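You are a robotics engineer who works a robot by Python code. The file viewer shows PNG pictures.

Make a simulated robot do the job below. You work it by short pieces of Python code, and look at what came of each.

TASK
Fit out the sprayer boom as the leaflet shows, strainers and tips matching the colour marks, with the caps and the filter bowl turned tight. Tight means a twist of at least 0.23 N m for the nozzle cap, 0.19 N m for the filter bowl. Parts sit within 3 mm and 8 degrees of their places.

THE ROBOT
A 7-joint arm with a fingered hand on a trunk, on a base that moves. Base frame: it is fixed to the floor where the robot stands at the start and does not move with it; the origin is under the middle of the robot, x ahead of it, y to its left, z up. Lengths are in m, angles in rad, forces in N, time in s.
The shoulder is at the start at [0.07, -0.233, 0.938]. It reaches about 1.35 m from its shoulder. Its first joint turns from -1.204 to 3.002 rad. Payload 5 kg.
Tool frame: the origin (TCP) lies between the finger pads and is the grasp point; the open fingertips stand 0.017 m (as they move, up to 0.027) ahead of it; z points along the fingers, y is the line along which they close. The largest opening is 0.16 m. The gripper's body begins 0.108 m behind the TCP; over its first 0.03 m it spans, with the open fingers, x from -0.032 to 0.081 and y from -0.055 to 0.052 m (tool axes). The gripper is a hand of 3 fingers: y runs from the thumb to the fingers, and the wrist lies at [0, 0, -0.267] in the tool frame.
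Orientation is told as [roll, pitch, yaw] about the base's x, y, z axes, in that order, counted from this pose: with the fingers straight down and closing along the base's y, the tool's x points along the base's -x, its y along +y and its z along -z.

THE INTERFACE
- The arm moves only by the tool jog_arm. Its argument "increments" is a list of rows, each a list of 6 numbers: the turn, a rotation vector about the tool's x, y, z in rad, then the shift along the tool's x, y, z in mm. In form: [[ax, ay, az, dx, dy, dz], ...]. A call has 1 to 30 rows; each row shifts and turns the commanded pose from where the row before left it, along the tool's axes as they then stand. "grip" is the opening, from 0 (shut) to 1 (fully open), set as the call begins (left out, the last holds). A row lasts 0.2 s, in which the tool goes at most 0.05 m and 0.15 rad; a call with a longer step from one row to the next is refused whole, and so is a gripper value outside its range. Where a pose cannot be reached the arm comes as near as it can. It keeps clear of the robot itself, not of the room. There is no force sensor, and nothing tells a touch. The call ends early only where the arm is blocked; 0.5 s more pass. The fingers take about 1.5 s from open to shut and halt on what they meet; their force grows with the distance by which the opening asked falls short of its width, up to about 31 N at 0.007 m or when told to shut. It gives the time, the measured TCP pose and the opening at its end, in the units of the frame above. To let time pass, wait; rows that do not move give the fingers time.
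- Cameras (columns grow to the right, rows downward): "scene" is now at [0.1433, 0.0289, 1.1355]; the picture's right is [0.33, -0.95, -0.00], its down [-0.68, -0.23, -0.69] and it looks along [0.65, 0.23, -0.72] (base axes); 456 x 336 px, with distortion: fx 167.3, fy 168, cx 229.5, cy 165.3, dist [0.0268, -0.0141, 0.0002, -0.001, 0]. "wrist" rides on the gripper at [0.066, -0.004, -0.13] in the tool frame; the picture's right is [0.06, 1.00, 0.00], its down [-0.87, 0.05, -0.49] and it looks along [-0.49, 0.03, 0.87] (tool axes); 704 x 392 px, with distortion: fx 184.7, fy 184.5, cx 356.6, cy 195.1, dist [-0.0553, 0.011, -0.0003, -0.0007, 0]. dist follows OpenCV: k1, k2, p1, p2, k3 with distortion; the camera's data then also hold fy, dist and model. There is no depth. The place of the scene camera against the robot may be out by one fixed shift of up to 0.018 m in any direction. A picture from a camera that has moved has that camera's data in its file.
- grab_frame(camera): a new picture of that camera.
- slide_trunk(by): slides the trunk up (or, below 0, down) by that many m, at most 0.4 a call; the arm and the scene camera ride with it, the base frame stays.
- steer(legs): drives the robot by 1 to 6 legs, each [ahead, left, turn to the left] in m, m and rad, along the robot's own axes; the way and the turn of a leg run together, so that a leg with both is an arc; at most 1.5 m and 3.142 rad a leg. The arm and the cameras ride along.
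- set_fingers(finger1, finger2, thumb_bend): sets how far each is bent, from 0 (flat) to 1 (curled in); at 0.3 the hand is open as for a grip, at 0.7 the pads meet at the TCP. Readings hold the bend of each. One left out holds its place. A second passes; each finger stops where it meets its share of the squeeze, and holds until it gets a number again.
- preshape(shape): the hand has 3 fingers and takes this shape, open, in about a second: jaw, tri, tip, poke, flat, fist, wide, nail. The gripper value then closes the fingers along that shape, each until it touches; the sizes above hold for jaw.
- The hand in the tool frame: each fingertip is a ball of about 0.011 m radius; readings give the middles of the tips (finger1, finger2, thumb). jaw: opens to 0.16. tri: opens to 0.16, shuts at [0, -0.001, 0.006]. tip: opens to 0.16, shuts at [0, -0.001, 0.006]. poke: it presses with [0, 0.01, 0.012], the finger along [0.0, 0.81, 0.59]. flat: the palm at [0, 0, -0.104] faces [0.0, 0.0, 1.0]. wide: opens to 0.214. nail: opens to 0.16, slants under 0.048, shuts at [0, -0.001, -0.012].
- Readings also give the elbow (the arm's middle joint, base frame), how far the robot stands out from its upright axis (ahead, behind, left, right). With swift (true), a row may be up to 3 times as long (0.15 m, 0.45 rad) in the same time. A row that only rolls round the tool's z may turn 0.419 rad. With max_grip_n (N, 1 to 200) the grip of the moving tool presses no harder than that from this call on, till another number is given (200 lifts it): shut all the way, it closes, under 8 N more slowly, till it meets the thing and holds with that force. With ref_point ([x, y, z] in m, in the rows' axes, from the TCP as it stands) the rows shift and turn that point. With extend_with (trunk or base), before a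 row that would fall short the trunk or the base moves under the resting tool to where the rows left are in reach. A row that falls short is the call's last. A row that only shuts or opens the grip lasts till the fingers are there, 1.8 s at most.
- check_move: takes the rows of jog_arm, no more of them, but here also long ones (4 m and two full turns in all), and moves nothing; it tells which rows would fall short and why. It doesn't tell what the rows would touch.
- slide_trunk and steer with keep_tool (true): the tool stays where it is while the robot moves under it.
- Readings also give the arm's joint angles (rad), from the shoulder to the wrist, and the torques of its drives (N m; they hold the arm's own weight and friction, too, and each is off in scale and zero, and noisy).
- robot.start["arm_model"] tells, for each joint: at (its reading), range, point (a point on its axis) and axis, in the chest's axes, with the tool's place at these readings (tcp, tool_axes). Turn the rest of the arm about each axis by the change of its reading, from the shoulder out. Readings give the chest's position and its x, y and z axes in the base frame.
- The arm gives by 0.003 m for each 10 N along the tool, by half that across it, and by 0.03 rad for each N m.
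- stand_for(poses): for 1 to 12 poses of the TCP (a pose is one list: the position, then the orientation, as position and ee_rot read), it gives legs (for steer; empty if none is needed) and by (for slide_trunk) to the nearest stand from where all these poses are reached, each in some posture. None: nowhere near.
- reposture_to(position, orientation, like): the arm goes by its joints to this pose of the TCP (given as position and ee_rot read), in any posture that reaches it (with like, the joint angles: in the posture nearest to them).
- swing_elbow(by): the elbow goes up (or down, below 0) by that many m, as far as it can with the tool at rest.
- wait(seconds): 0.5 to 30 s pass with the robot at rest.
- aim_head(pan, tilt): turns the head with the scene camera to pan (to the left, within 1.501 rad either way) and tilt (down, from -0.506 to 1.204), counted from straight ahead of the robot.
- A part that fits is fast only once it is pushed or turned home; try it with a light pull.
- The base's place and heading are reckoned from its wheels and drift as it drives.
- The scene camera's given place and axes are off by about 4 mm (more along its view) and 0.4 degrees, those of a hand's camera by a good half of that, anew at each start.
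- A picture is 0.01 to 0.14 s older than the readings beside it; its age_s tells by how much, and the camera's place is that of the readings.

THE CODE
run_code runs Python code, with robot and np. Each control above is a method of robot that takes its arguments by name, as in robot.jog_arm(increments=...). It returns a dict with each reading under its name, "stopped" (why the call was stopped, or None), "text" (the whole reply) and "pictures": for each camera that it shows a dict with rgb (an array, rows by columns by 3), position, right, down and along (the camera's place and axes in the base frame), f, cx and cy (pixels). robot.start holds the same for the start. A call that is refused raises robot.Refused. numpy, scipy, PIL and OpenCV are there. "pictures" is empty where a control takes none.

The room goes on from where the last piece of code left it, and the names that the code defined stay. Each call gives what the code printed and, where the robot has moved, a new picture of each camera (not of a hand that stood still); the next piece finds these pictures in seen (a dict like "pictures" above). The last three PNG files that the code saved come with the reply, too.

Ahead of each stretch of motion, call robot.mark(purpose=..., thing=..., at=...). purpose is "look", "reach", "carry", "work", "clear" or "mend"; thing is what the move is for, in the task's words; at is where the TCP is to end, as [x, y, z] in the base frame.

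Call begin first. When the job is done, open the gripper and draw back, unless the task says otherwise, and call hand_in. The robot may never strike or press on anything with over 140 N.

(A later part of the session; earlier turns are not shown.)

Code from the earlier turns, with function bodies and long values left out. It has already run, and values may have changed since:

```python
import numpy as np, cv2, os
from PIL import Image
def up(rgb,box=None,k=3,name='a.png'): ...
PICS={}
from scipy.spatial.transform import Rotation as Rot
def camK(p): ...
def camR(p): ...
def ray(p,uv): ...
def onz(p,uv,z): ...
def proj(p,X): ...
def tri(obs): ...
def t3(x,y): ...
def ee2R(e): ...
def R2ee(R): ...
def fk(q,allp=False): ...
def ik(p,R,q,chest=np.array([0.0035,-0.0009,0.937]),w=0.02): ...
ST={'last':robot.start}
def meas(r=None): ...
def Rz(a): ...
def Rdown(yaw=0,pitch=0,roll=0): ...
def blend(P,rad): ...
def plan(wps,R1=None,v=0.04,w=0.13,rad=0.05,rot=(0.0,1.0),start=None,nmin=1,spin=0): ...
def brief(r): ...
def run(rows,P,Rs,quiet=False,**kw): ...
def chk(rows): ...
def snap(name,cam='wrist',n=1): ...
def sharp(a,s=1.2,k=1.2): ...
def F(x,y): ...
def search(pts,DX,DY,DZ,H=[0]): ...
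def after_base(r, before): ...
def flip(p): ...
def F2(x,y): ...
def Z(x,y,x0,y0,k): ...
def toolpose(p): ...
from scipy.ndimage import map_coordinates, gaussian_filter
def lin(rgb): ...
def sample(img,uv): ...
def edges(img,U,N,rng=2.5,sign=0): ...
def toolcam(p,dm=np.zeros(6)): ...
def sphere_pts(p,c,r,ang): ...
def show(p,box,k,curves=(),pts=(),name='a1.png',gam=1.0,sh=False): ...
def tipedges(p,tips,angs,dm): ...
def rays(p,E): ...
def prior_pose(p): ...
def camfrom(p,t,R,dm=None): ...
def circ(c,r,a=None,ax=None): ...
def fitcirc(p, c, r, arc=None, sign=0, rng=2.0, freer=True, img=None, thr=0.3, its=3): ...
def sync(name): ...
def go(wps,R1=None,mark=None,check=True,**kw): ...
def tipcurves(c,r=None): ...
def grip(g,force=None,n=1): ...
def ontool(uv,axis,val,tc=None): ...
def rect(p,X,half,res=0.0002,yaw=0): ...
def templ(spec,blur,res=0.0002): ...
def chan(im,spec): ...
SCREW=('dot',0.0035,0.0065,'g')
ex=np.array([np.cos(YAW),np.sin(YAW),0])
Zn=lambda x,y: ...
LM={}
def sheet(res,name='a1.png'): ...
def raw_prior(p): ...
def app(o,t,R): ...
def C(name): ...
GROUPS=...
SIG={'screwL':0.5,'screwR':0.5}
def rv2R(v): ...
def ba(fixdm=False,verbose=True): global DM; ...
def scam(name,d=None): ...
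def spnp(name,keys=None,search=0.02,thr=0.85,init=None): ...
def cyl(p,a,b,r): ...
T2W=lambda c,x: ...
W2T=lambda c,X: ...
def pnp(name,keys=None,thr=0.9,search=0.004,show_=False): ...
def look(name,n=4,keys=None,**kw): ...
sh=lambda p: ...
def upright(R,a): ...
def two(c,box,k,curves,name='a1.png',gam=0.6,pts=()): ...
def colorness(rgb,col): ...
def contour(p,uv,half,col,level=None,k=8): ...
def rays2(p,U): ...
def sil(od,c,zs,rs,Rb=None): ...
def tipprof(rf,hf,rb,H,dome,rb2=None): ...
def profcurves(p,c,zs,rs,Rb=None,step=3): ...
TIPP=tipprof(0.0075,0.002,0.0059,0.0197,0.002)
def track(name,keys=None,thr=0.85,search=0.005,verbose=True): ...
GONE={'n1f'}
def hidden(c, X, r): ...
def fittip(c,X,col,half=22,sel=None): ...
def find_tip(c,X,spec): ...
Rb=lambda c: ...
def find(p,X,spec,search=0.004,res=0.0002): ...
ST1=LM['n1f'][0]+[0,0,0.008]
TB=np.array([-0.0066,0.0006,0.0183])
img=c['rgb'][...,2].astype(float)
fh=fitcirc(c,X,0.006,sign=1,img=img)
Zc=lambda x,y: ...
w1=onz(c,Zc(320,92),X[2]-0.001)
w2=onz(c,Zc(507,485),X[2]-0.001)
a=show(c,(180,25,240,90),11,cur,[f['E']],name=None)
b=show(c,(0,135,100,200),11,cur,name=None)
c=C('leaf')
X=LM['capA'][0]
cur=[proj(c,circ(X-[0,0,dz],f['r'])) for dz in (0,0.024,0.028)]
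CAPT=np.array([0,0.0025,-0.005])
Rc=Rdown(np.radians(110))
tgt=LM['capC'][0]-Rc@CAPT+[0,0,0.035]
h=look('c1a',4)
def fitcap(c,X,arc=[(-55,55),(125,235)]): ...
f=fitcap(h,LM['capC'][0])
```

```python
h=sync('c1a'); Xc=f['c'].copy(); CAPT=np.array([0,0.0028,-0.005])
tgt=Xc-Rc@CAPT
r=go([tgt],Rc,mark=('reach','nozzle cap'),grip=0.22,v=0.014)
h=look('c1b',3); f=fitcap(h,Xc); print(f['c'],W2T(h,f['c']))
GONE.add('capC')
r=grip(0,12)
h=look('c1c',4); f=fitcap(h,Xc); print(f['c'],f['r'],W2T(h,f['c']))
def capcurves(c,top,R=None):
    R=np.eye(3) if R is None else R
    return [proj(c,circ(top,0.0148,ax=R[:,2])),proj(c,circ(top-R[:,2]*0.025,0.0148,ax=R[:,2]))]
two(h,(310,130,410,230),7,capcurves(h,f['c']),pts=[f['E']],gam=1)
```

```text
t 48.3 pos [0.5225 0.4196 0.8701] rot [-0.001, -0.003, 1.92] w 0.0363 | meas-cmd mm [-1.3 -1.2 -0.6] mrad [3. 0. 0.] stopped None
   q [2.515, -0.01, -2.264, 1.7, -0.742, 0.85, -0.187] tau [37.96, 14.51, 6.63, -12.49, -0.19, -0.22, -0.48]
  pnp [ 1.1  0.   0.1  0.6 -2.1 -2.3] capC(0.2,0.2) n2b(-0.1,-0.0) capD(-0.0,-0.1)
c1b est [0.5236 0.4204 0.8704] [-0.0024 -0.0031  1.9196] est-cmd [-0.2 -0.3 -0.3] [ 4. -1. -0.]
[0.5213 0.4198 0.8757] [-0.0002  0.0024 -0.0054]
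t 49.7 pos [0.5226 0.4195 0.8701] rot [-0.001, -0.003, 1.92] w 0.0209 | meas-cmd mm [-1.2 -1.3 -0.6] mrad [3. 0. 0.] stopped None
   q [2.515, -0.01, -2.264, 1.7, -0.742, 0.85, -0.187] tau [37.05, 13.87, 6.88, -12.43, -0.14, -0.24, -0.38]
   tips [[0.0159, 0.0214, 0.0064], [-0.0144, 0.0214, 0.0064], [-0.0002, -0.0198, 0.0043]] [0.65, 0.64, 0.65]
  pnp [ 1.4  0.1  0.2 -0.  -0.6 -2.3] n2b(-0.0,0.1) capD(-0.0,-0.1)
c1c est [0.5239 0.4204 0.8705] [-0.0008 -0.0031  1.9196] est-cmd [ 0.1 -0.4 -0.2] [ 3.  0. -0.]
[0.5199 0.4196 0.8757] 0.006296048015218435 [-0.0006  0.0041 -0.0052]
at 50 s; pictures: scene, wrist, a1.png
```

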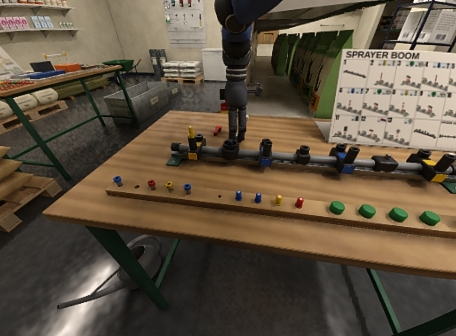

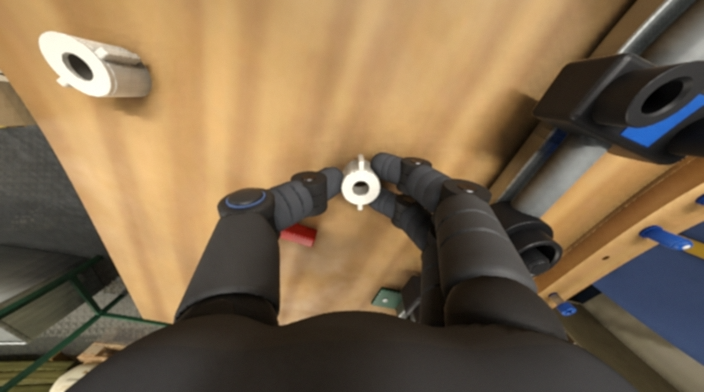

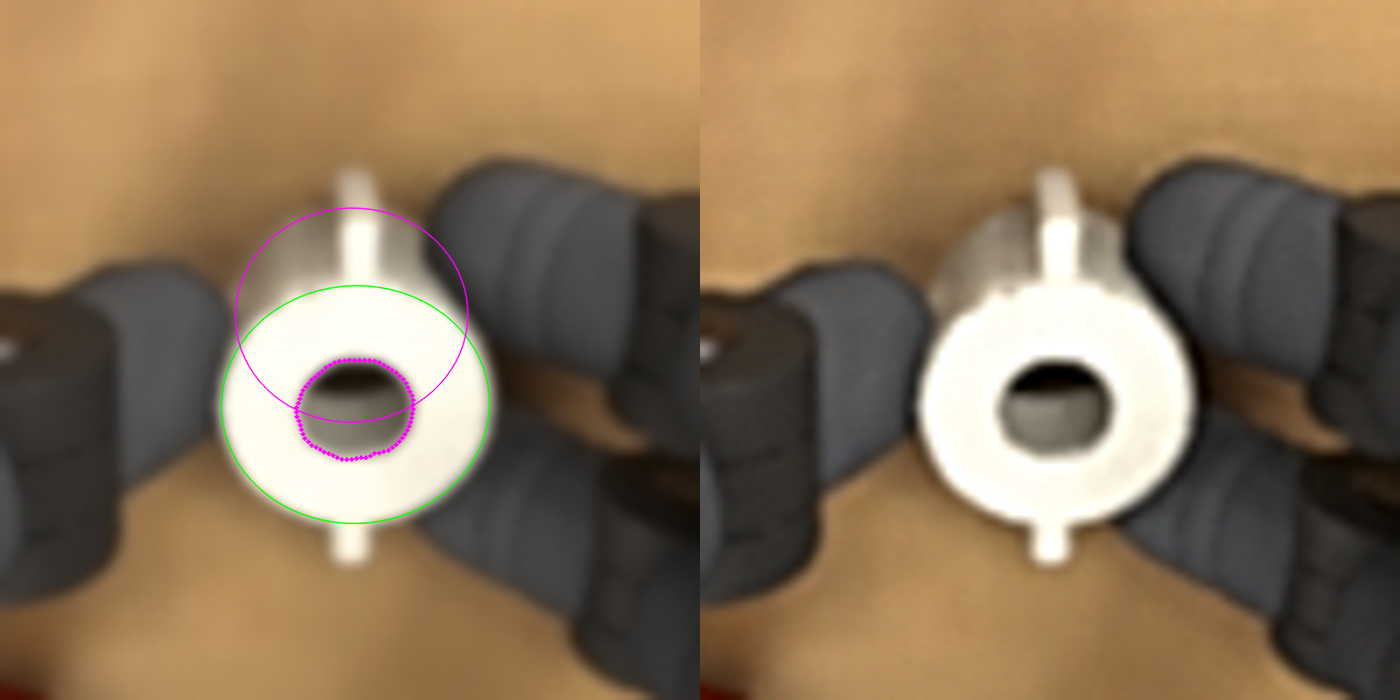

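```python
h=sync('c1c'); CT=W2T(h,f['c']); CAX=h['R'].T@np.array([0,0,1.])
R1=Rdown(np.radians(270))
N1=LM['n1f'][0].copy()
tgt=np.r_[N1[:2],0.9675+0.010+0.025]-R1@CT
r=go([h['t']+[0,0,0.085],tgt+[0.04,-0.02,0.02],tgt+[0,0,0.012],tgt],R1,mark=('carry','nozzle cap'),v=0.035,w=0.148,rad=0.04,rot=(0.14,0.97),spin=np.radians(160))
h=look('c1d',6)
f=fitcap(h,T2W(h,CT)); print(W2T(h,f['c']),CT,'cap - tube',(f['c']-N1)*1000)
two(h,(310,130,410,230),7,capcurves(h,f['c'])+profcurves(h,ST1,*TIPP),pts=[f['E']],gam=1)
snap('c1dS','scene',n=6); c=scam('c1dS',spnp('c1dS',search=0.005))
u=proj(c,T2W(h,CT))[0].astype(int)
two(c,(u[0]-20,u[1]-10,u[0]+20,u[1]+30),18,capcurves(c,f['c'])+profcurves(c,ST1,*TIPP),name='a2.png',gam=0.7)
```

```text
t 55.2 pos [0.3484 0.5001 0.9965] rot [0.0, -0.003, -1.568] w 0.0211 | meas-cmd mm [-1.6 -2.3 -0.8] mrad [-3. -0.  3.] stopped None
   q [2.789, -0.04, -2.093, 1.806, -0.602, 1.042, -2.662] tau [24.01, 19.37, 3.29, -15.01, -0.07, -0.22, -0.41]
  pnp [ 1.4  0.3  0.1  1.6  0.7 -0.4] screwL(0.2,-0.9) sB0(-0.1,-0.4) sR(0.1,0.3) sY1(-0.1,0.1) sB1(0.1,0.1) n2f(0.0,-0.2) n2b(0.0,-0.2) capD(-0.1,0.2) tB1(0.0,0.3)
c1d est [0.3506 0.5006 0.9962] [-0.0002 -0.0018 -1.5677] est-cmd [ 0.6 -1.8 -1.1] [-2.  0.  3.]
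[-0.0007  0.0034 -0.0052] [-0.0006  0.0041 -0.0052] cap - tube [-0.0149 -1.8973 61.626 ]
c1dS [15.5  0.7  0.2 -0.8  1.8 -2.2] n1b(0.3,0.1) screwL(0.1,-0.1) sR(-0.0,0.0) sY1(-0.2,-0.0) sB1(0.0,-0.0) n4b(-0.1,0.0) n3f(0.2,0.0) n3b(-0.0,-0.1) gp(-0.2,0.0)
at 55 s; pictures: scene, wrist, a1.png, a2.png
```

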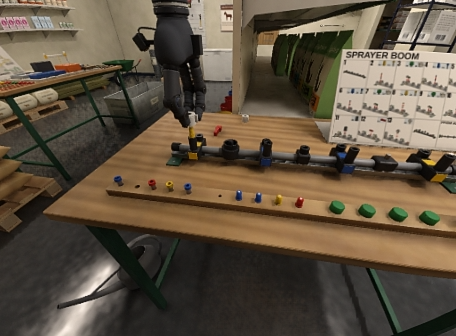

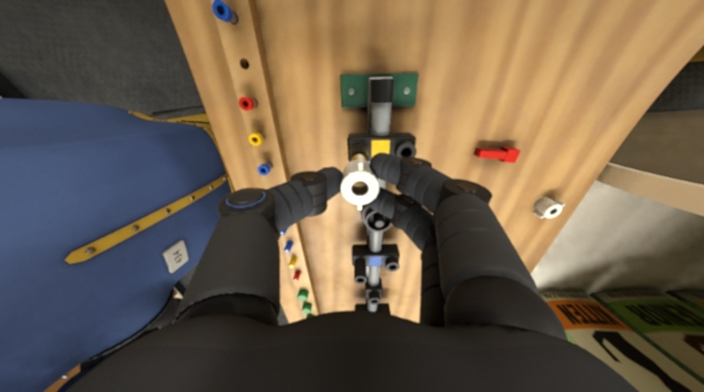

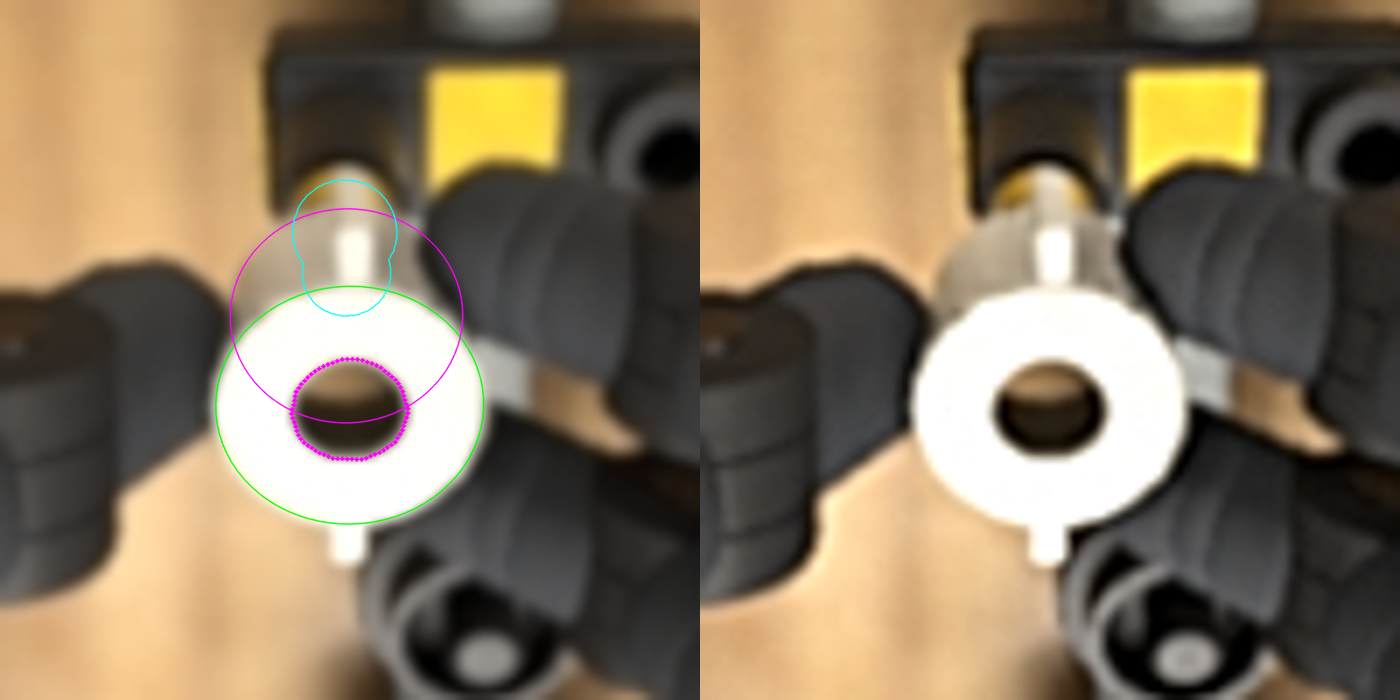

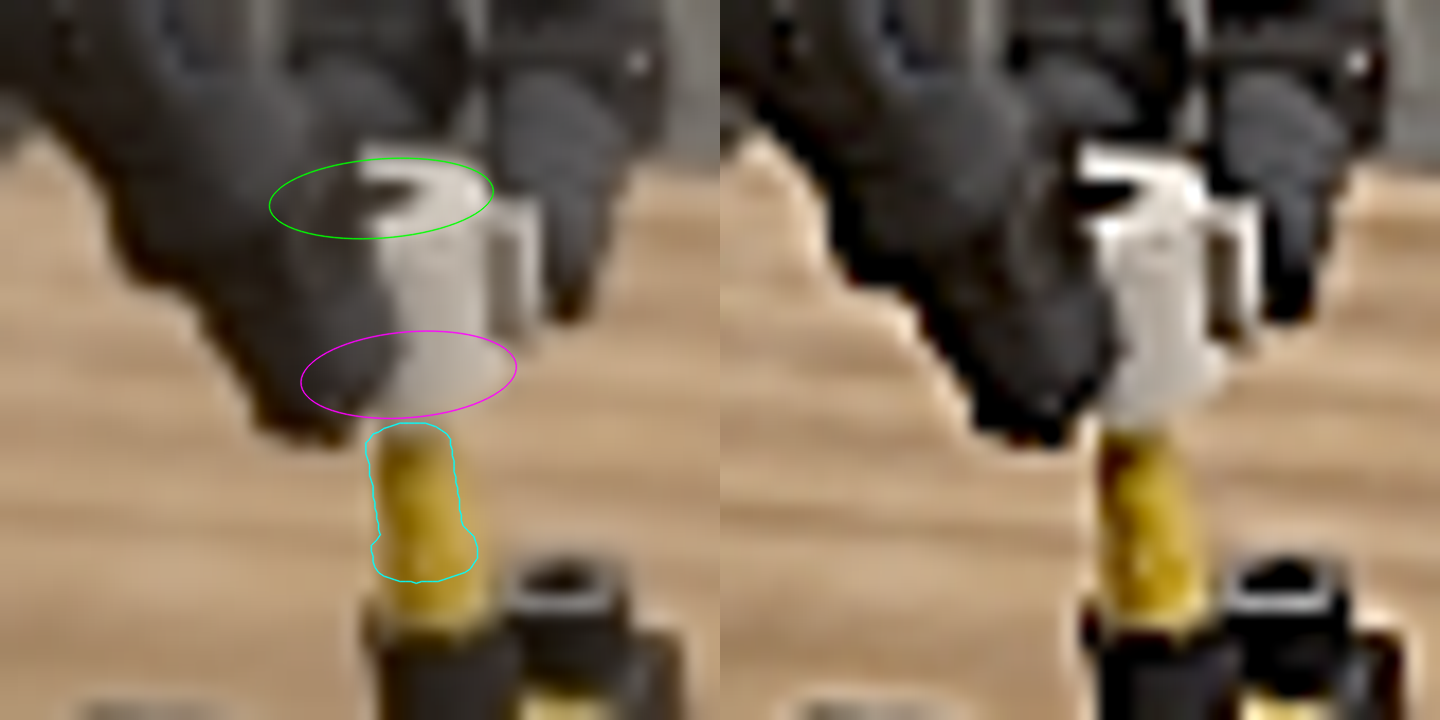

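```python
h=C('c1d')
LM['screwL2']=[LM['screwL'][0]+ex*0.072,SCREW]; SIG['screwL2']=0.5; GROUPS[5].append('screwL2')
print(onz(h,(407,90.5),0.8566),onz(h,(351,91.5),0.8566))
LM['screwL2'][0]=onz(h,(407,90.5),0.8566)
LM['fpost']=[tri([(C('t1i'),(329,48)),(C('c1d'),Z(487,660,310,130,7))])[0],('dot',0.0055,0.009,'g')]; SIG['fpost']=0.6; print(LM['fpost'])
for n in ['c1a','c1b','c1c','c1d']: track(n,['screwL2'],thr=0.85)
track('c1d',['n1b','screwL'],thr=0.85)
c=C('c1d'); f=fitcirc(c,LM['n1b'][0],0.0056,sign=1,arc=[(-180,-60),(100,175)]); print(f['c'],f['r'],f['rms'])
GONE.add('fpost')
ba(verbose=False)
for k in ['n1f','n1b','lab1','screwL','screwL2','capD','sY1']: print(k,LM[k][0])
h=sync('c1d'); N1=LM['n1f'][0].copy()
f=fitcap(h,T2W(h,CT)); CT=W2T(h,f['c']); print(CT,'cap - tube',(f['c']-N1)*1000)
tgt=np.r_[N1[:2],0.974]-R1@CT
r=go([tgt+[0,0,0.012],tgt],R1,mark=('carry','nozzle cap'),v=0.008,rad=0.005)
h=look('c1e',6)
f=fitcap(h,T2W(h,CT)); print(W2T(h,f['c']),CT,'cap - tube',(T2W(h,CT)-N1)*1000)
two(h,(320,140,400,220),9,capcurves(h,T2W(h,CT))+profcurves(h,N1+[0,0,0.008],*TIPP),gam=1)
```

```text
[0.4131 0.5721 0.8566] [0.3406 0.5655 0.8566]
[array([0.3891, 0.4039, 0.922 ]), ('dot', 0.0055, 0.009, 'g')]
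c1a screwL2:0.97(-0.7,2.6)
c1b screwL2:0.95(-0.7,2.6)
c1c screwL2:0.96(-0.4,3.0)
c1d screwL2:0.95(-0.5,-0.5)
c1d screwL:0.97(-0.2,-1.1)
[0.4098 0.5066 0.9155] 0.005906093129941897 0.3027330011114963
DM [-1.2903  0.7635 -2.183  -3.4733 -0.0716 -1.2535] sd [0.2915 0.2422 0.3789 0.8723 1.1158 1.247 ] SOFF {0: array([-1.2,  0.1,  0.8]), 1: array([0., 0., 0.])} rms px 0.12146389423373392
n1f [0.3538 0.5016 0.9402]
n1b [0.4096 0.5061 0.916 ]
lab1 [0.3807 0.504  0.9025]
screwL [0.3401 0.566  0.8581]
screwL2 [0.413  0.5718 0.8581]
capD [0.7048 0.4121 0.8758]
sY1 [0.2213 0.5045 0.8925]
[-0.0007  0.0035 -0.0052] cap - tube [ 0.0604 -1.9596 61.2161]
t 56.7 pos [0.3503 0.5036 0.9687] rot [-0.001, -0.004, -1.568] w 0.0211 | meas-cmd mm [-0.   1.3 -0.1] mrad [-4.  1.  3.] stopped None
   q [2.759, -0.047, -2.089, 1.831, -0.597, 0.995, -2.642] tau [25.54, 20.27, 3.99, -14.08, -0.09, -0.29, -0.42]
  pnp [ 1.  -0.4  0.4  0.5  0.3  0.6] screwL(0.3,-0.8) sR(-0.0,0.3) sY1(-0.1,0.2) n2f(0.0,-0.0) n2b(-0.0,-0.1) capD(-0.1,0.0) screwL2(1.0,-0.3)
c1e est [0.3512 0.5034 0.9689] [-0.0007 -0.0031 -1.5675] est-cmd [0.9 1.1 0.2] [-3.  1.  3.]
[-0.0008  0.0035 -0.0052] [-0.0007  0.0035 -0.0052] cap - tube [ 0.8678  1.1364 33.9228]
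at 57 s; pictures: scene, wrist, a1.png
```

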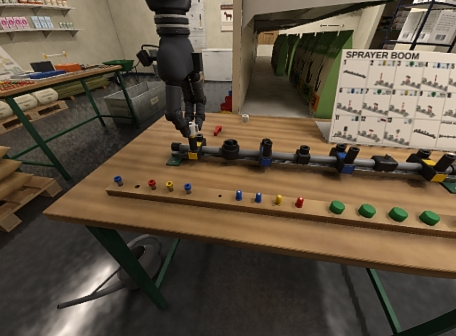

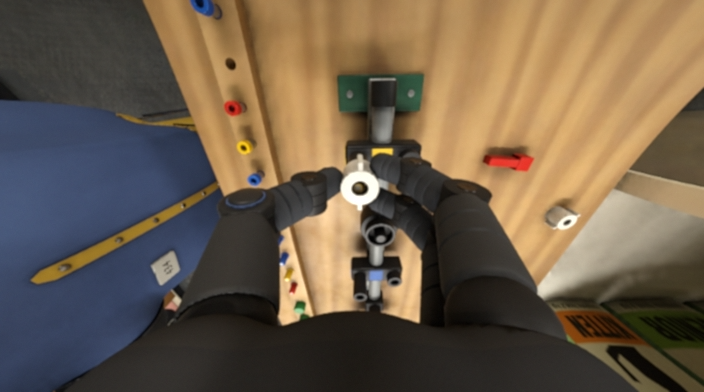

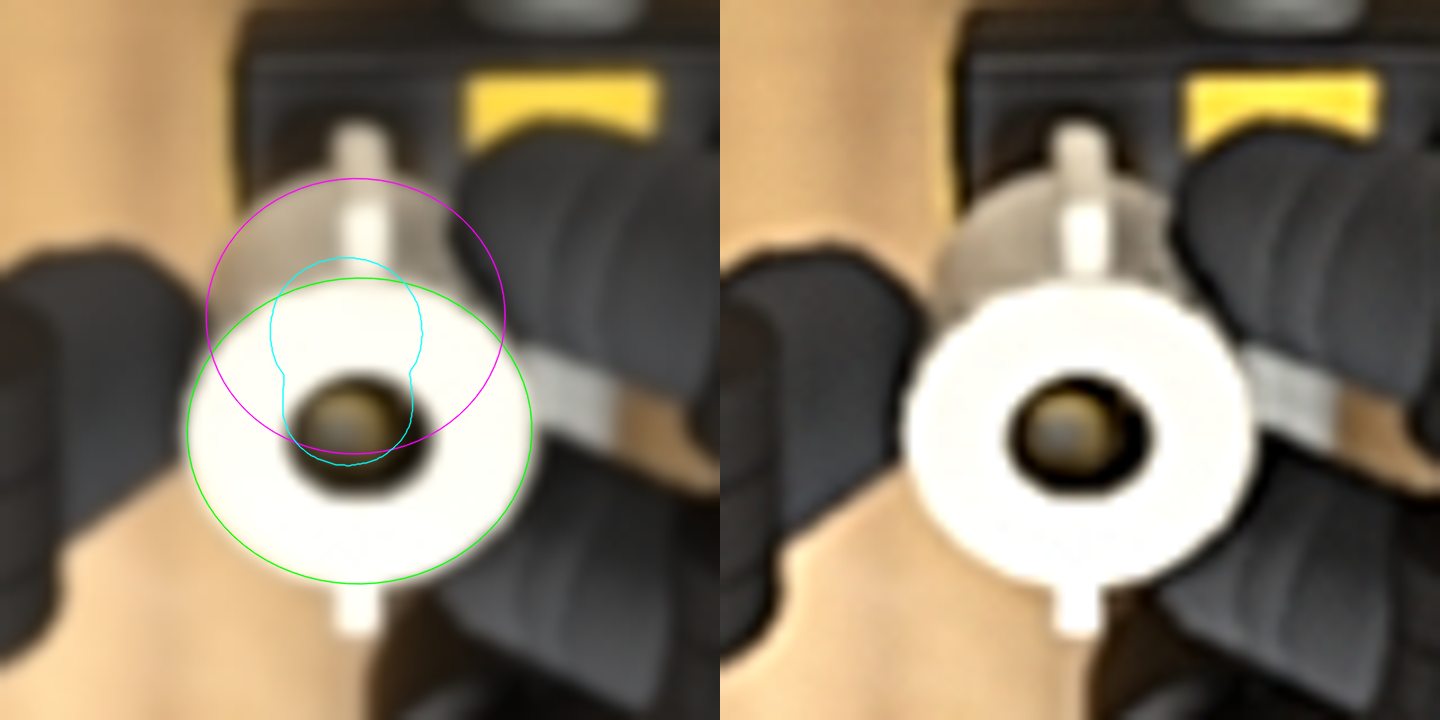

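```python
h=sync('c1e'); R1=h['R'] if False else R1
tgt=np.r_[N1[:2],0.962]-R1@CT
r=go([tgt+[0,0,0.0105],tgt],R1,mark=('work','nozzle cap'),v=0.003,rad=0.001,rot=(0,0.2))
def capview(name,n=4):
    h=look(name,n)
    img=h['rgb'][...,2].astype(float)
    f=fitcirc(h,T2W(h,CT),0.0148,arc=[(-70,-15),(15,70),(90,130),(230,270)],sign=-1,img=img,freer=False); print('cap in hand',W2T(h,f['c'])*1000,'rms %.2f'%f['rms'],'cap - tube',(f['c']-N1)*1000)
    two(h,(320,140,400,220),9,capcurves(h,T2W(h,CT))+profcurves(h,N1+[0,0,0.008],*TIPP),gam=1); return h
h=capview('c1f')
```

```text
t 58.3 pos [0.3476 0.5021 0.9567] rot [0.0, -0.002, -1.578] w 0.0212 | meas-cmd mm [-2.7 -0.2 -0.1] mrad [-2.  0. -7.] stopped None
   q [2.747, -0.045, -2.086, 1.85, -0.595, 0.969, -2.625] tau [25.02, 18.47, 4.49, -13.54, 0.08, 0.03, -0.43]
  pnp [ 1.9 -0.8 -0.2  0.6  0.8  0.7] screwL(0.2,-0.6) sR(-0.0,0.3) sY1(0.0,0.1) n2b(-0.0,-0.0) capD(-0.1,-0.1) screwL2(0.9,-0.3)
c1f est [0.3497 0.5016 0.9565] [-0.0008 -0.0006 -1.5767] est-cmd [-0.6 -0.7 -0.3] [-1.  1. -6.]
cap in hand [-0.9926  3.5527 -5.2279] rms 0.26 cap - tube [-0.5724 -1.0171 21.5007]
at 58 s; pictures: scene, wrist, a1.png
```

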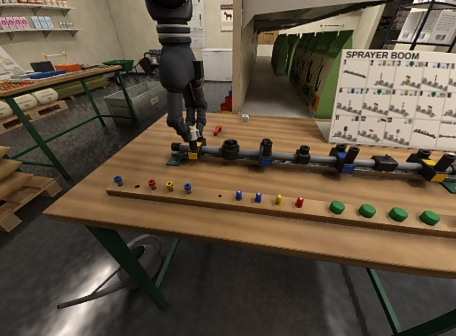

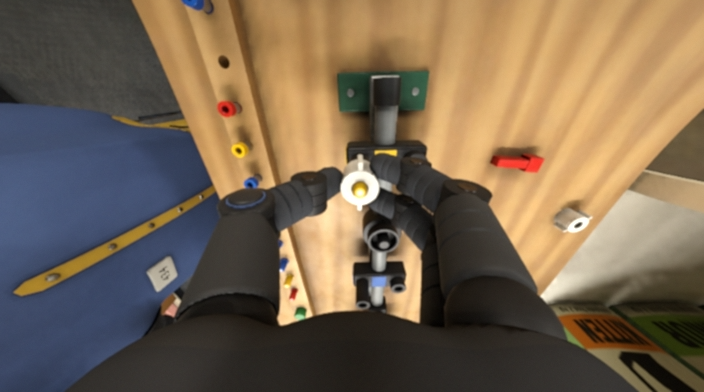

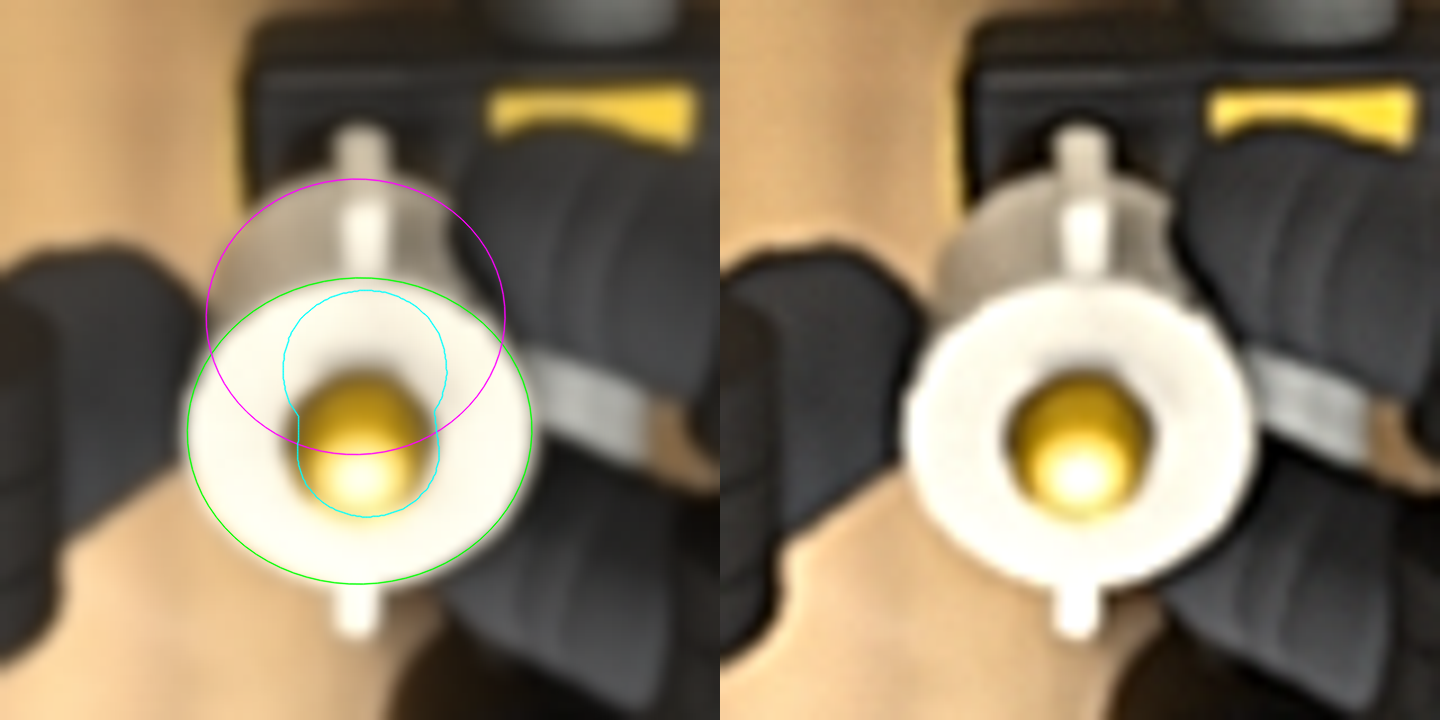

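```python
def jac(q):
    t,R,P,A=fk(np.array(q),True); return np.vstack([np.cross(A,t-P).T,A.T])
def wrench(r,r0):
    J=jac(r['joint angles']); d=np.array(r['joint torques'])-np.array(r0['joint torques'])
    w=1/np.array([1.0,1.0,0.5,0.4,0.07,0.07,0.04]); pr=np.diag([0,0,0,1/0.3,1/0.3,0])
    x=np.linalg.lstsq(np.vstack([J.T*w[:,None],pr]),np.r_[d*w,np.zeros(6)],rcond=None)[0]
    print('   push N',np.round(x[:3],1),'twist(cw) %.2f'%d[6]); return x
FREE=PICS['c1e']['r']; wrench(ST['last'],FREE)
h=sync('c1f')
r=go([h['t']+[0.0003,0.0004,-0.006]],mark=('work','nozzle cap'),v=0.002)
wrench(r,FREE); h=capview('c1g')
```

```text
push N [-1.1  0.5 -0.8] twist(cw) -0.01
t 59.5 pos [0.3493 0.5032 0.9516] rot [0.0, -0.002, -1.578] w 0.0211 | meas-cmd mm [-0.7  1.2  1.1] mrad [-1. -1. -1.] stopped None
   q [2.742, -0.047, -2.086, 1.854, -0.595, 0.96, -2.621] tau [26.15, 19.19, 5.71, -14.27, 0.35, 0.15, -0.51]
   push N [-2.2  1.   1.6] twist(cw) -0.09
  pnp [ 0.4 -0.6 -0.1  1.3  1.5  1.3] screwL(0.3,-0.5) sR(-0.1,0.4) sY1(0.0,0.2) n2b(-0.0,-0.2) capD(-0.1,-0.0) screwL2(0.8,-0.3)
c1g est [0.3499 0.502  0.951 ] [-0.0013 -0.0016 -1.5772] est-cmd [-0.1  0.   0.5] [-1.  0. -0.]
cap in hand [-1.0102  3.732  -5.2278] rms 0.30 cap - tube [-0.2027 -0.6314 15.9547]
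at 60 s; pictures: scene, wrist, a1.png
```

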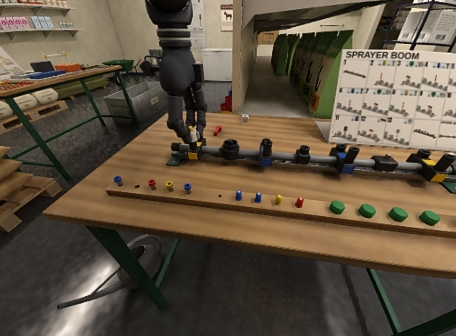

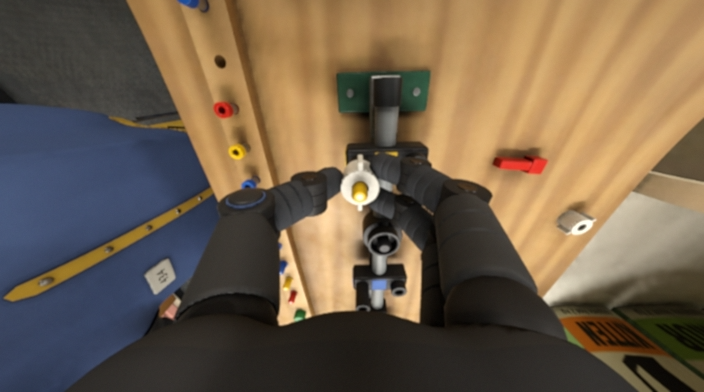

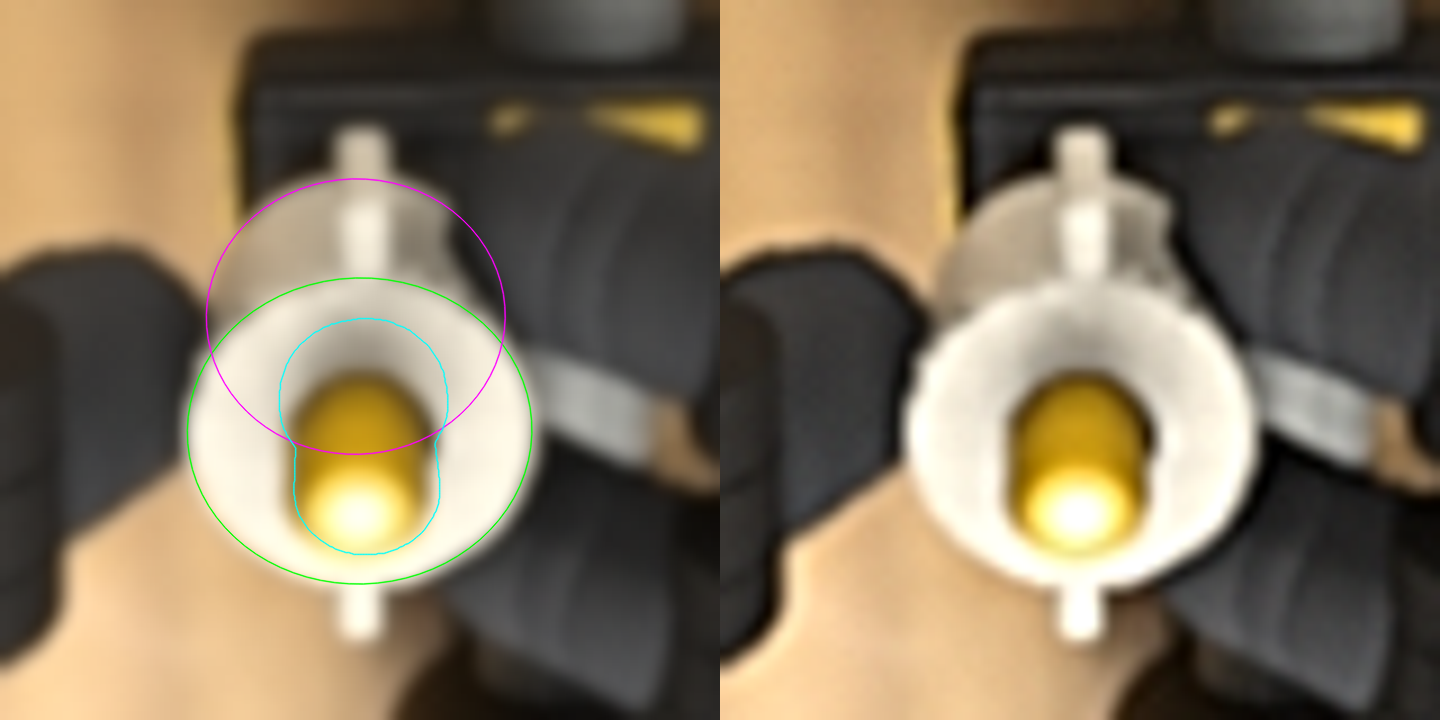

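```python
h=sync('c1g')
r=go([h['t']+[0.0005,-0.0001,-0.003]],mark=('work','nozzle cap'),v=0.002)
wrench(r,FREE); h=capview('c1h')
```

```text
t 60.1 pos [0.3506 0.5027 0.9497] rot [0.0, -0.004, -1.578] w 0.0212 | meas-cmd mm [0.2 0.8 1.7] mrad [-2. -1. -1.] stopped None
   q [2.738, -0.049, -2.086, 1.854, -0.595, 0.958, -2.621] tau [24.66, 17.44, 5.52, -14.65, 0.75, -0.51, -0.47]
   push N [-0.4  3.8 -1.3] twist(cw) -0.05
  pnp [ 1.  -0.5 -0.1  0.7  0.8 -0.1] screwL(0.3,-0.6) sR(-0.0,0.2) sY1(-0.0,0.1) n2b(-0.0,-0.1) capD(-0.2,0.0) screwL2(0.8,-0.3)
c1h est [0.3502 0.5019 0.9496] [-0.0006 -0.0019 -1.5772] est-cmd [-0.2 -0.1  1.6] [-0. -1. -0.]
cap in hand [-1.4807  3.691  -5.2266] rms 0.31 cap - tube [ 0.0805 -1.2599 14.5656]
at 60 s; pictures: scene, wrist, a1.png
```

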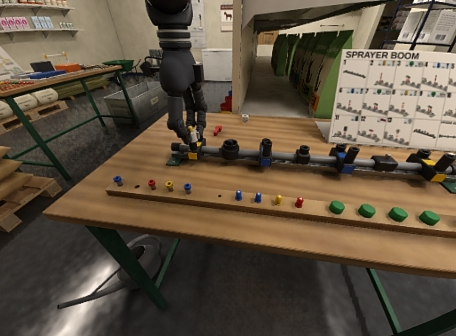

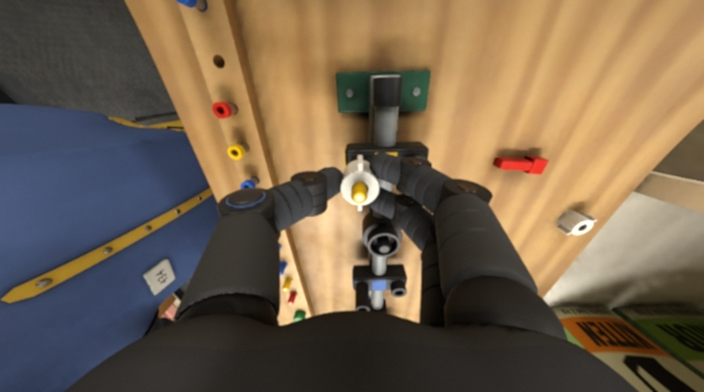

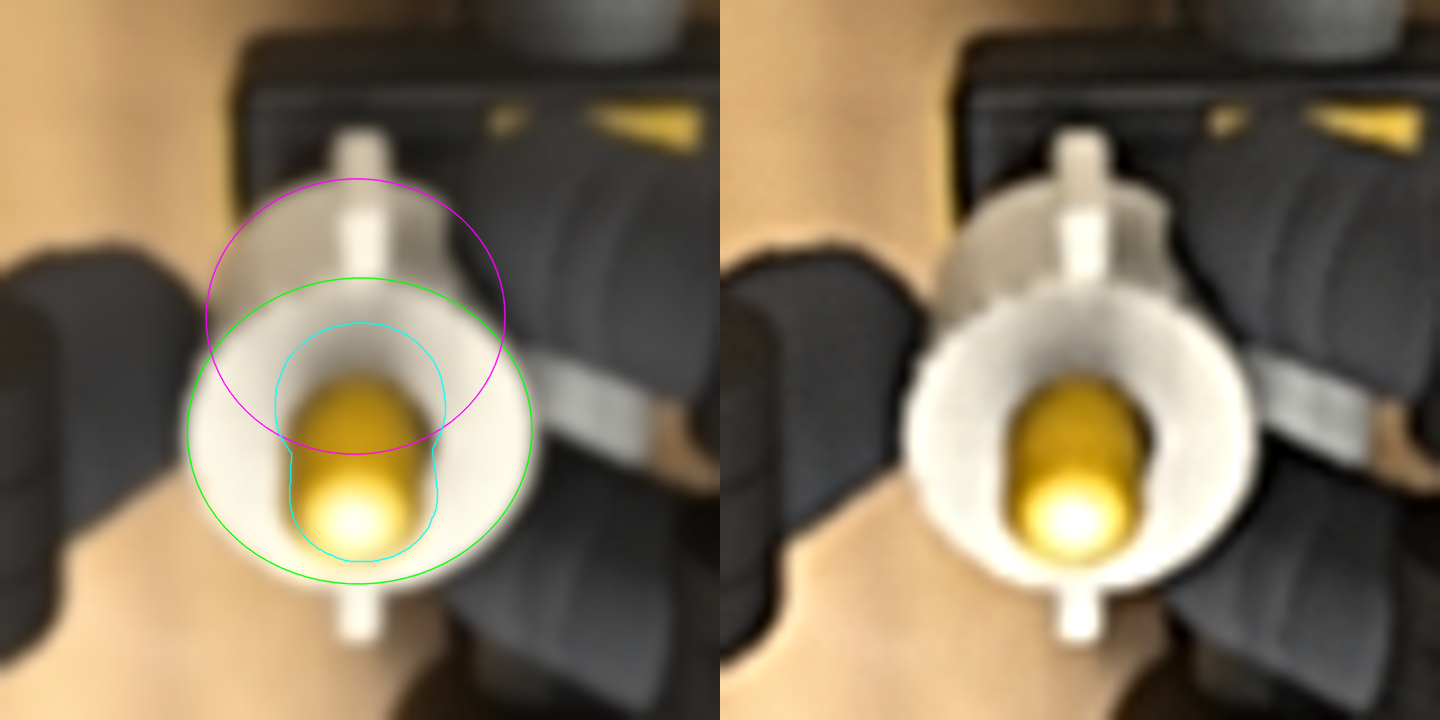

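```python
def turn(ang,dz,c,step=0.148,lat=(0,0),**kw):
    p0,Ra=ST['cmd']; n=int(np.ceil(abs(ang)/step)); c=np.array([c[0],c[1],0.]); piv=p0+Ra@c
    Rs=[Rz(-ang*i/n)@Ra for i in range(n+1)]
    P=np.array([piv+np.array([lat[0],lat[1],0])*min(1,i/min(n,3))+[0,0,-dz*i/n]-Rs[i]@c for i in range(n+1)])
    rows=[list(map(float,np.r_[Rot.from_matrix(Rs[i].T@Rs[i+1]).as_rotvec(),Rs[i].T@(P[i+1]-P[i])*1000])) for i in range(n)]
    ck=robot.check_move(increments=rows[:30])
    if 'every row is in reach' not in ck['text']: print('NOT MOVED',ck['text']); raise RuntimeError('reach')
    robot.mark(purpose='work',thing=kw.pop('thing','nozzle cap'),at=[float(x) for x in P[-1]])
    return run(rows,P,Rs,**kw)
def wingang(h,top=None):
    X=T2W(h,CT if top is None else top)-[0,0,0.0015]; a=np.radians(np.arange(0,180,1.)); img=h['rgb'][...,2].astype(float); sc=0
    for rr in (0.017,0.0185):
        for o in (0,np.pi): sc=sc+sample(img,proj(h,circ(X,rr,a+o)))
    sc=gaussian_filter(sc,2,mode='wrap'); aw=float(np.degrees(a[sc.argmax()])); yaw=np.degrees(R2ee(h['R'])[2])
    print('wing world %.0f  in hand %.0f'%(aw,(aw-yaw+90)%180-90)); return aw
wingang(h)
r=turn(1.75,0.0007,(-0.0009,0.0036),lat=(0,-0.0004)); wrench(r,FREE); h=capview('c1i'); wingang(h)
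```

```text
wing world 93  in hand 3
t 62.8 pos [0.3538 0.5051 0.9487] rot [-0.005, 0.0, 2.961] w 0.0212 | meas-cmd mm [-1.7  1.1  1.4] mrad [ 3. -2.  5.] stopped None
   q [2.543, 0.014, -1.861, 1.819, -0.995, 0.864, -1.044] tau [29.48, 14.85, 7.41, -11.02, -0.5, 0.23, -0.2]
   push N [-6.9 -0.6  0.1] twist(cw) 0.22
  pnp [ 0.7 -0.8 -0.5  1.   1.1  0.8] n1b(-0.1,-0.0) lab1(0.0,-0.3) screwL(0.2,0.7) sR(0.1,0.2) sY1(0.1,0.3) sB1(0.1,0.0) n2f(-0.2,-0.1) screwL2(0.1,-1.1)
c1i est [0.3546 0.5044 0.9469] [-0.0071 -0.001   2.9619] est-cmd [-1.   0.4 -0.3] [ 6. -2.  6.]
cap in hand [-2.2262  2.8351 -5.2217] rms 0.41 cap - tube [-1.9678  0.2853 11.9179]
wing world 3  in hand 13
at 63 s; pictures: scene, wrist, a1.png
```

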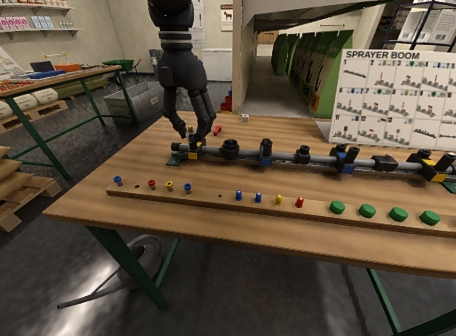

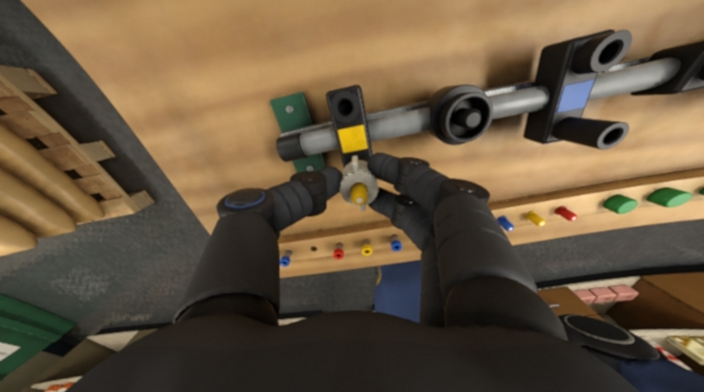

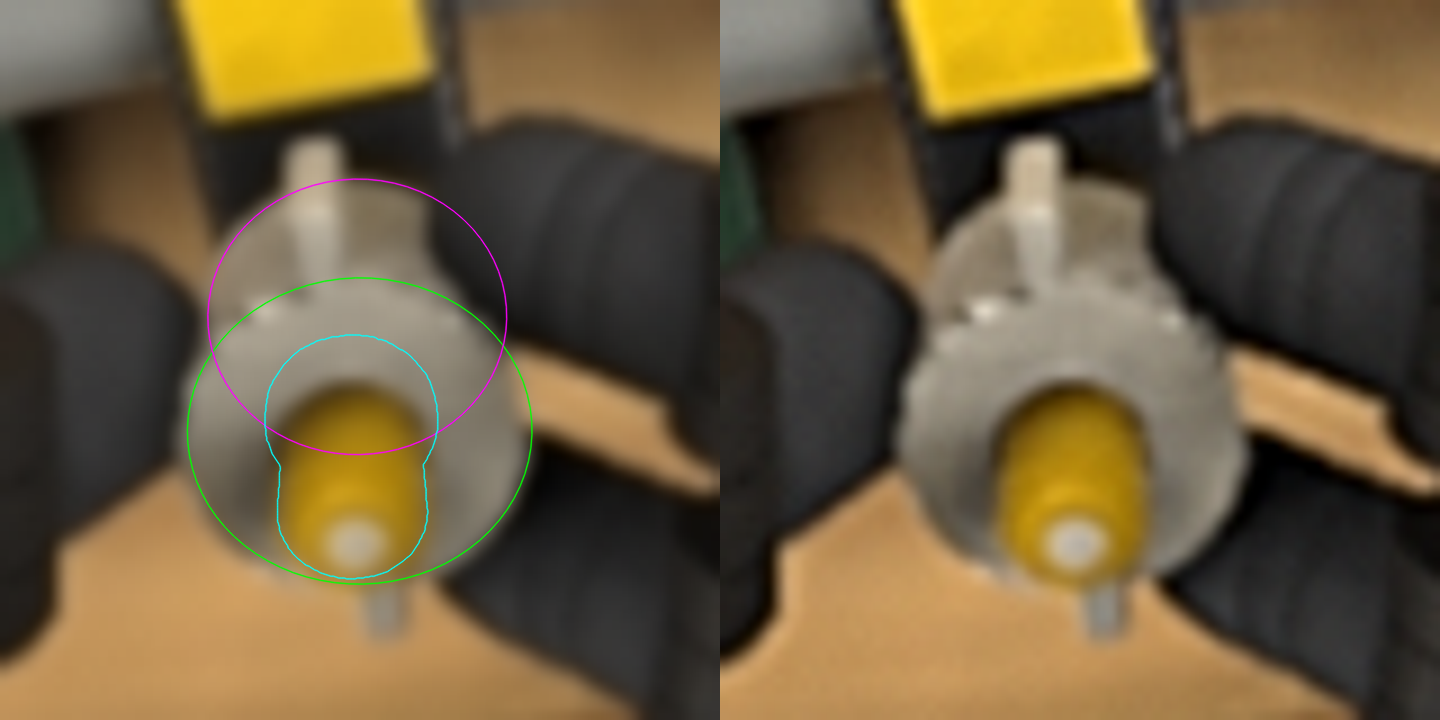

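```python
CT=np.array([-0.0008,0.003,-0.008])
r=turn(0.16,0.0,(-0.0008,0.003),step=0.055,grip=0,max_grip_n=24); print('twist',r['joint torques'][6]+0.44); h=capview('c1j'); wingang(h)
```

```text
t 63.7 pos [0.3566 0.506  0.9461] rot [-0.009, 0.001, 2.811] w 0.0203 | meas-cmd mm [ 0.6  2.3 -1.2] mrad [ 6. -5. 15.] stopped None
   q [2.525, 0.019, -1.843, 1.815, -1.026, 0.852, -0.906] tau [29.69, 14.46, 9.14, -10.37, -0.1, 0.85, -0.31]
twist 0.13
  pnp [ 0.2 -1.5  0.1  0.2  0.8  1.3] n1b(-0.1,0.2) lab1(0.1,-0.2) sR(0.3,0.2) sY1(0.1,0.1) n2f(-0.1,-0.2) tB1(-0.0,0.1) screwL2(0.1,-0.9)
c1j est [0.356  0.5042 0.9466] [-0.0085 -0.0008  2.8124] est-cmd [ 0.1  0.4 -0.7] [ 7. -3. 16.]
cap in hand [-1.4193  3.0473 -7.9999] rms 0.19 cap - tube [-0.1439  0.0311 14.3188]
wing world 2  in hand 21
at 64 s; pictures: scene, wrist, a1.png
```

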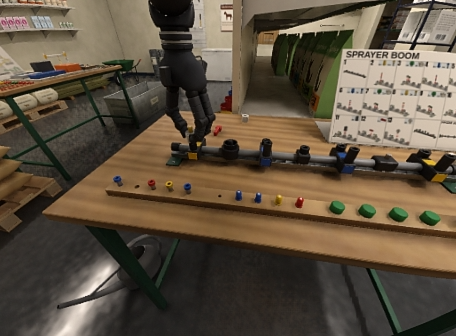

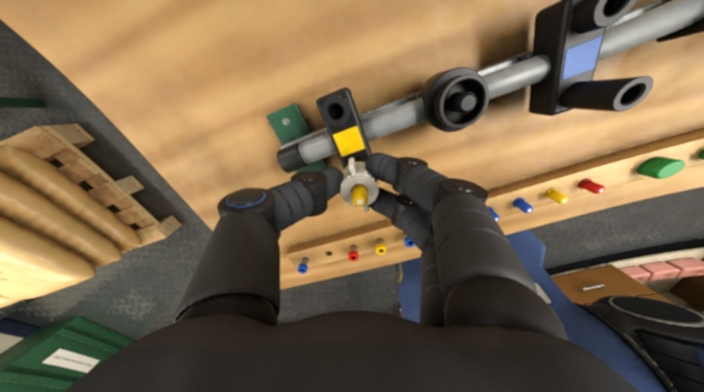

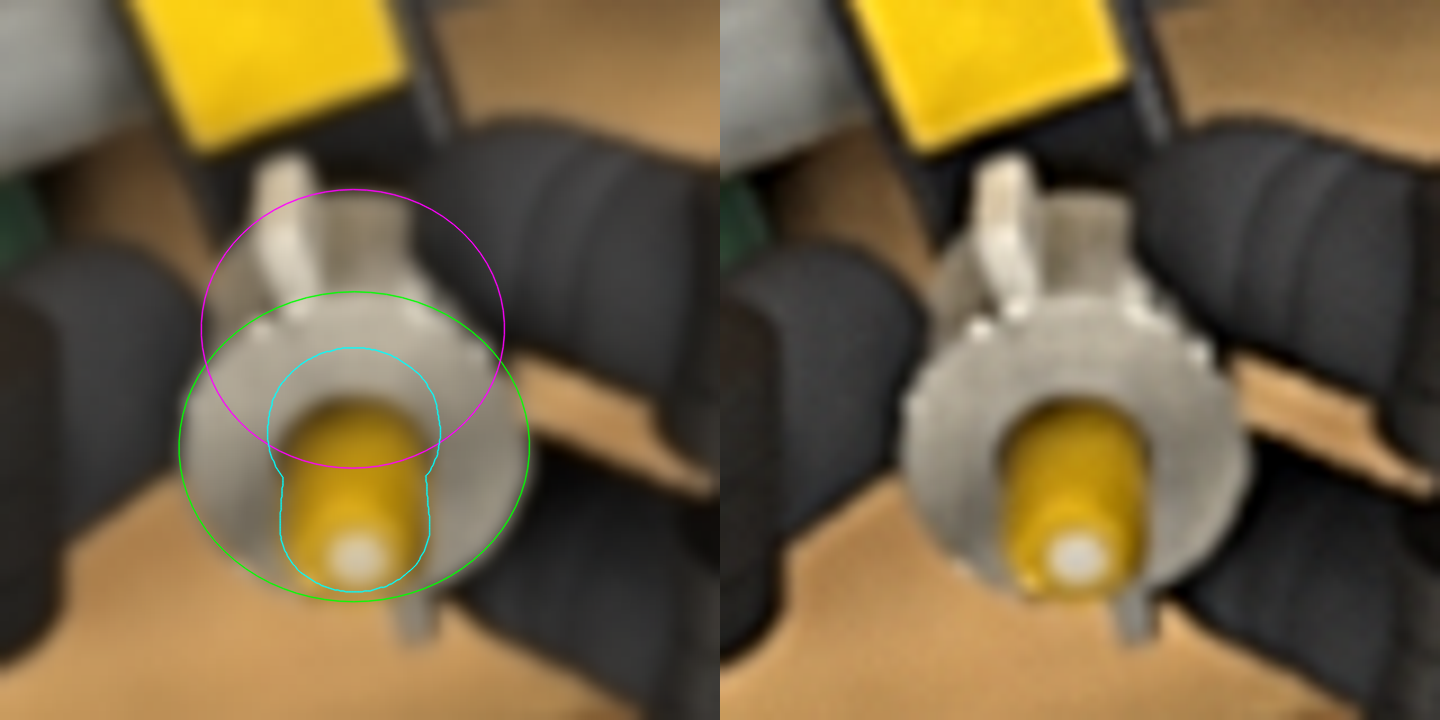

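```python
CT=np.array([-0.0009,0.003,-0.009])
r=turn(0.12,0.0,(-0.0009,0.003),step=0.04,lat=(0,-0.0006)); print('twist',r['joint torques'][6]+0.44,r['fingertips']); h=capview('c1k'); wingang(h)
```

```text
t 64.5 pos [0.3572 0.5037 0.9474] rot [-0.01, -0.003, 2.692] w 0.0203 | meas-cmd mm [0.9 0.8 0.1] mrad [ 8. -3. 16.] stopped None
   q [2.512, 0.023, -1.827, 1.813, -1.052, 0.843, -0.798] tau [30.63, 14.34, 11.5, -10.83, 0.49, 1.2, 0.06]
twist 0.5 [[0.0154, 0.0165, 0.0048], [-0.0157, 0.0219, 0.0041], [-0.0002, -0.0198, 0.0043]]
  pnp [ 0.  -0.7 -0.6 -0.2  0.2  0.8] n1b(-0.1,0.5) lab1(0.0,-0.1) sB0(-0.2,-0.2) sR(0.4,0.0) sY1(0.2,0.1) n2f(-0.1,-0.1) tB1(-0.0,0.1) screwL2(0.2,-0.8)
c1k est [0.3575 0.5034 0.9467] [-0.0095 -0.0017  2.6933] est-cmd [ 1.2  0.5 -0.6] [ 7. -4. 17.]
cap in hand [-2.179   2.9685 -8.9975] rms 0.24 cap - tube [ 0.3515 -0.0154 15.4163]
wing world 3  in hand 29
at 65 s; pictures: scene, wrist, a1.png
```

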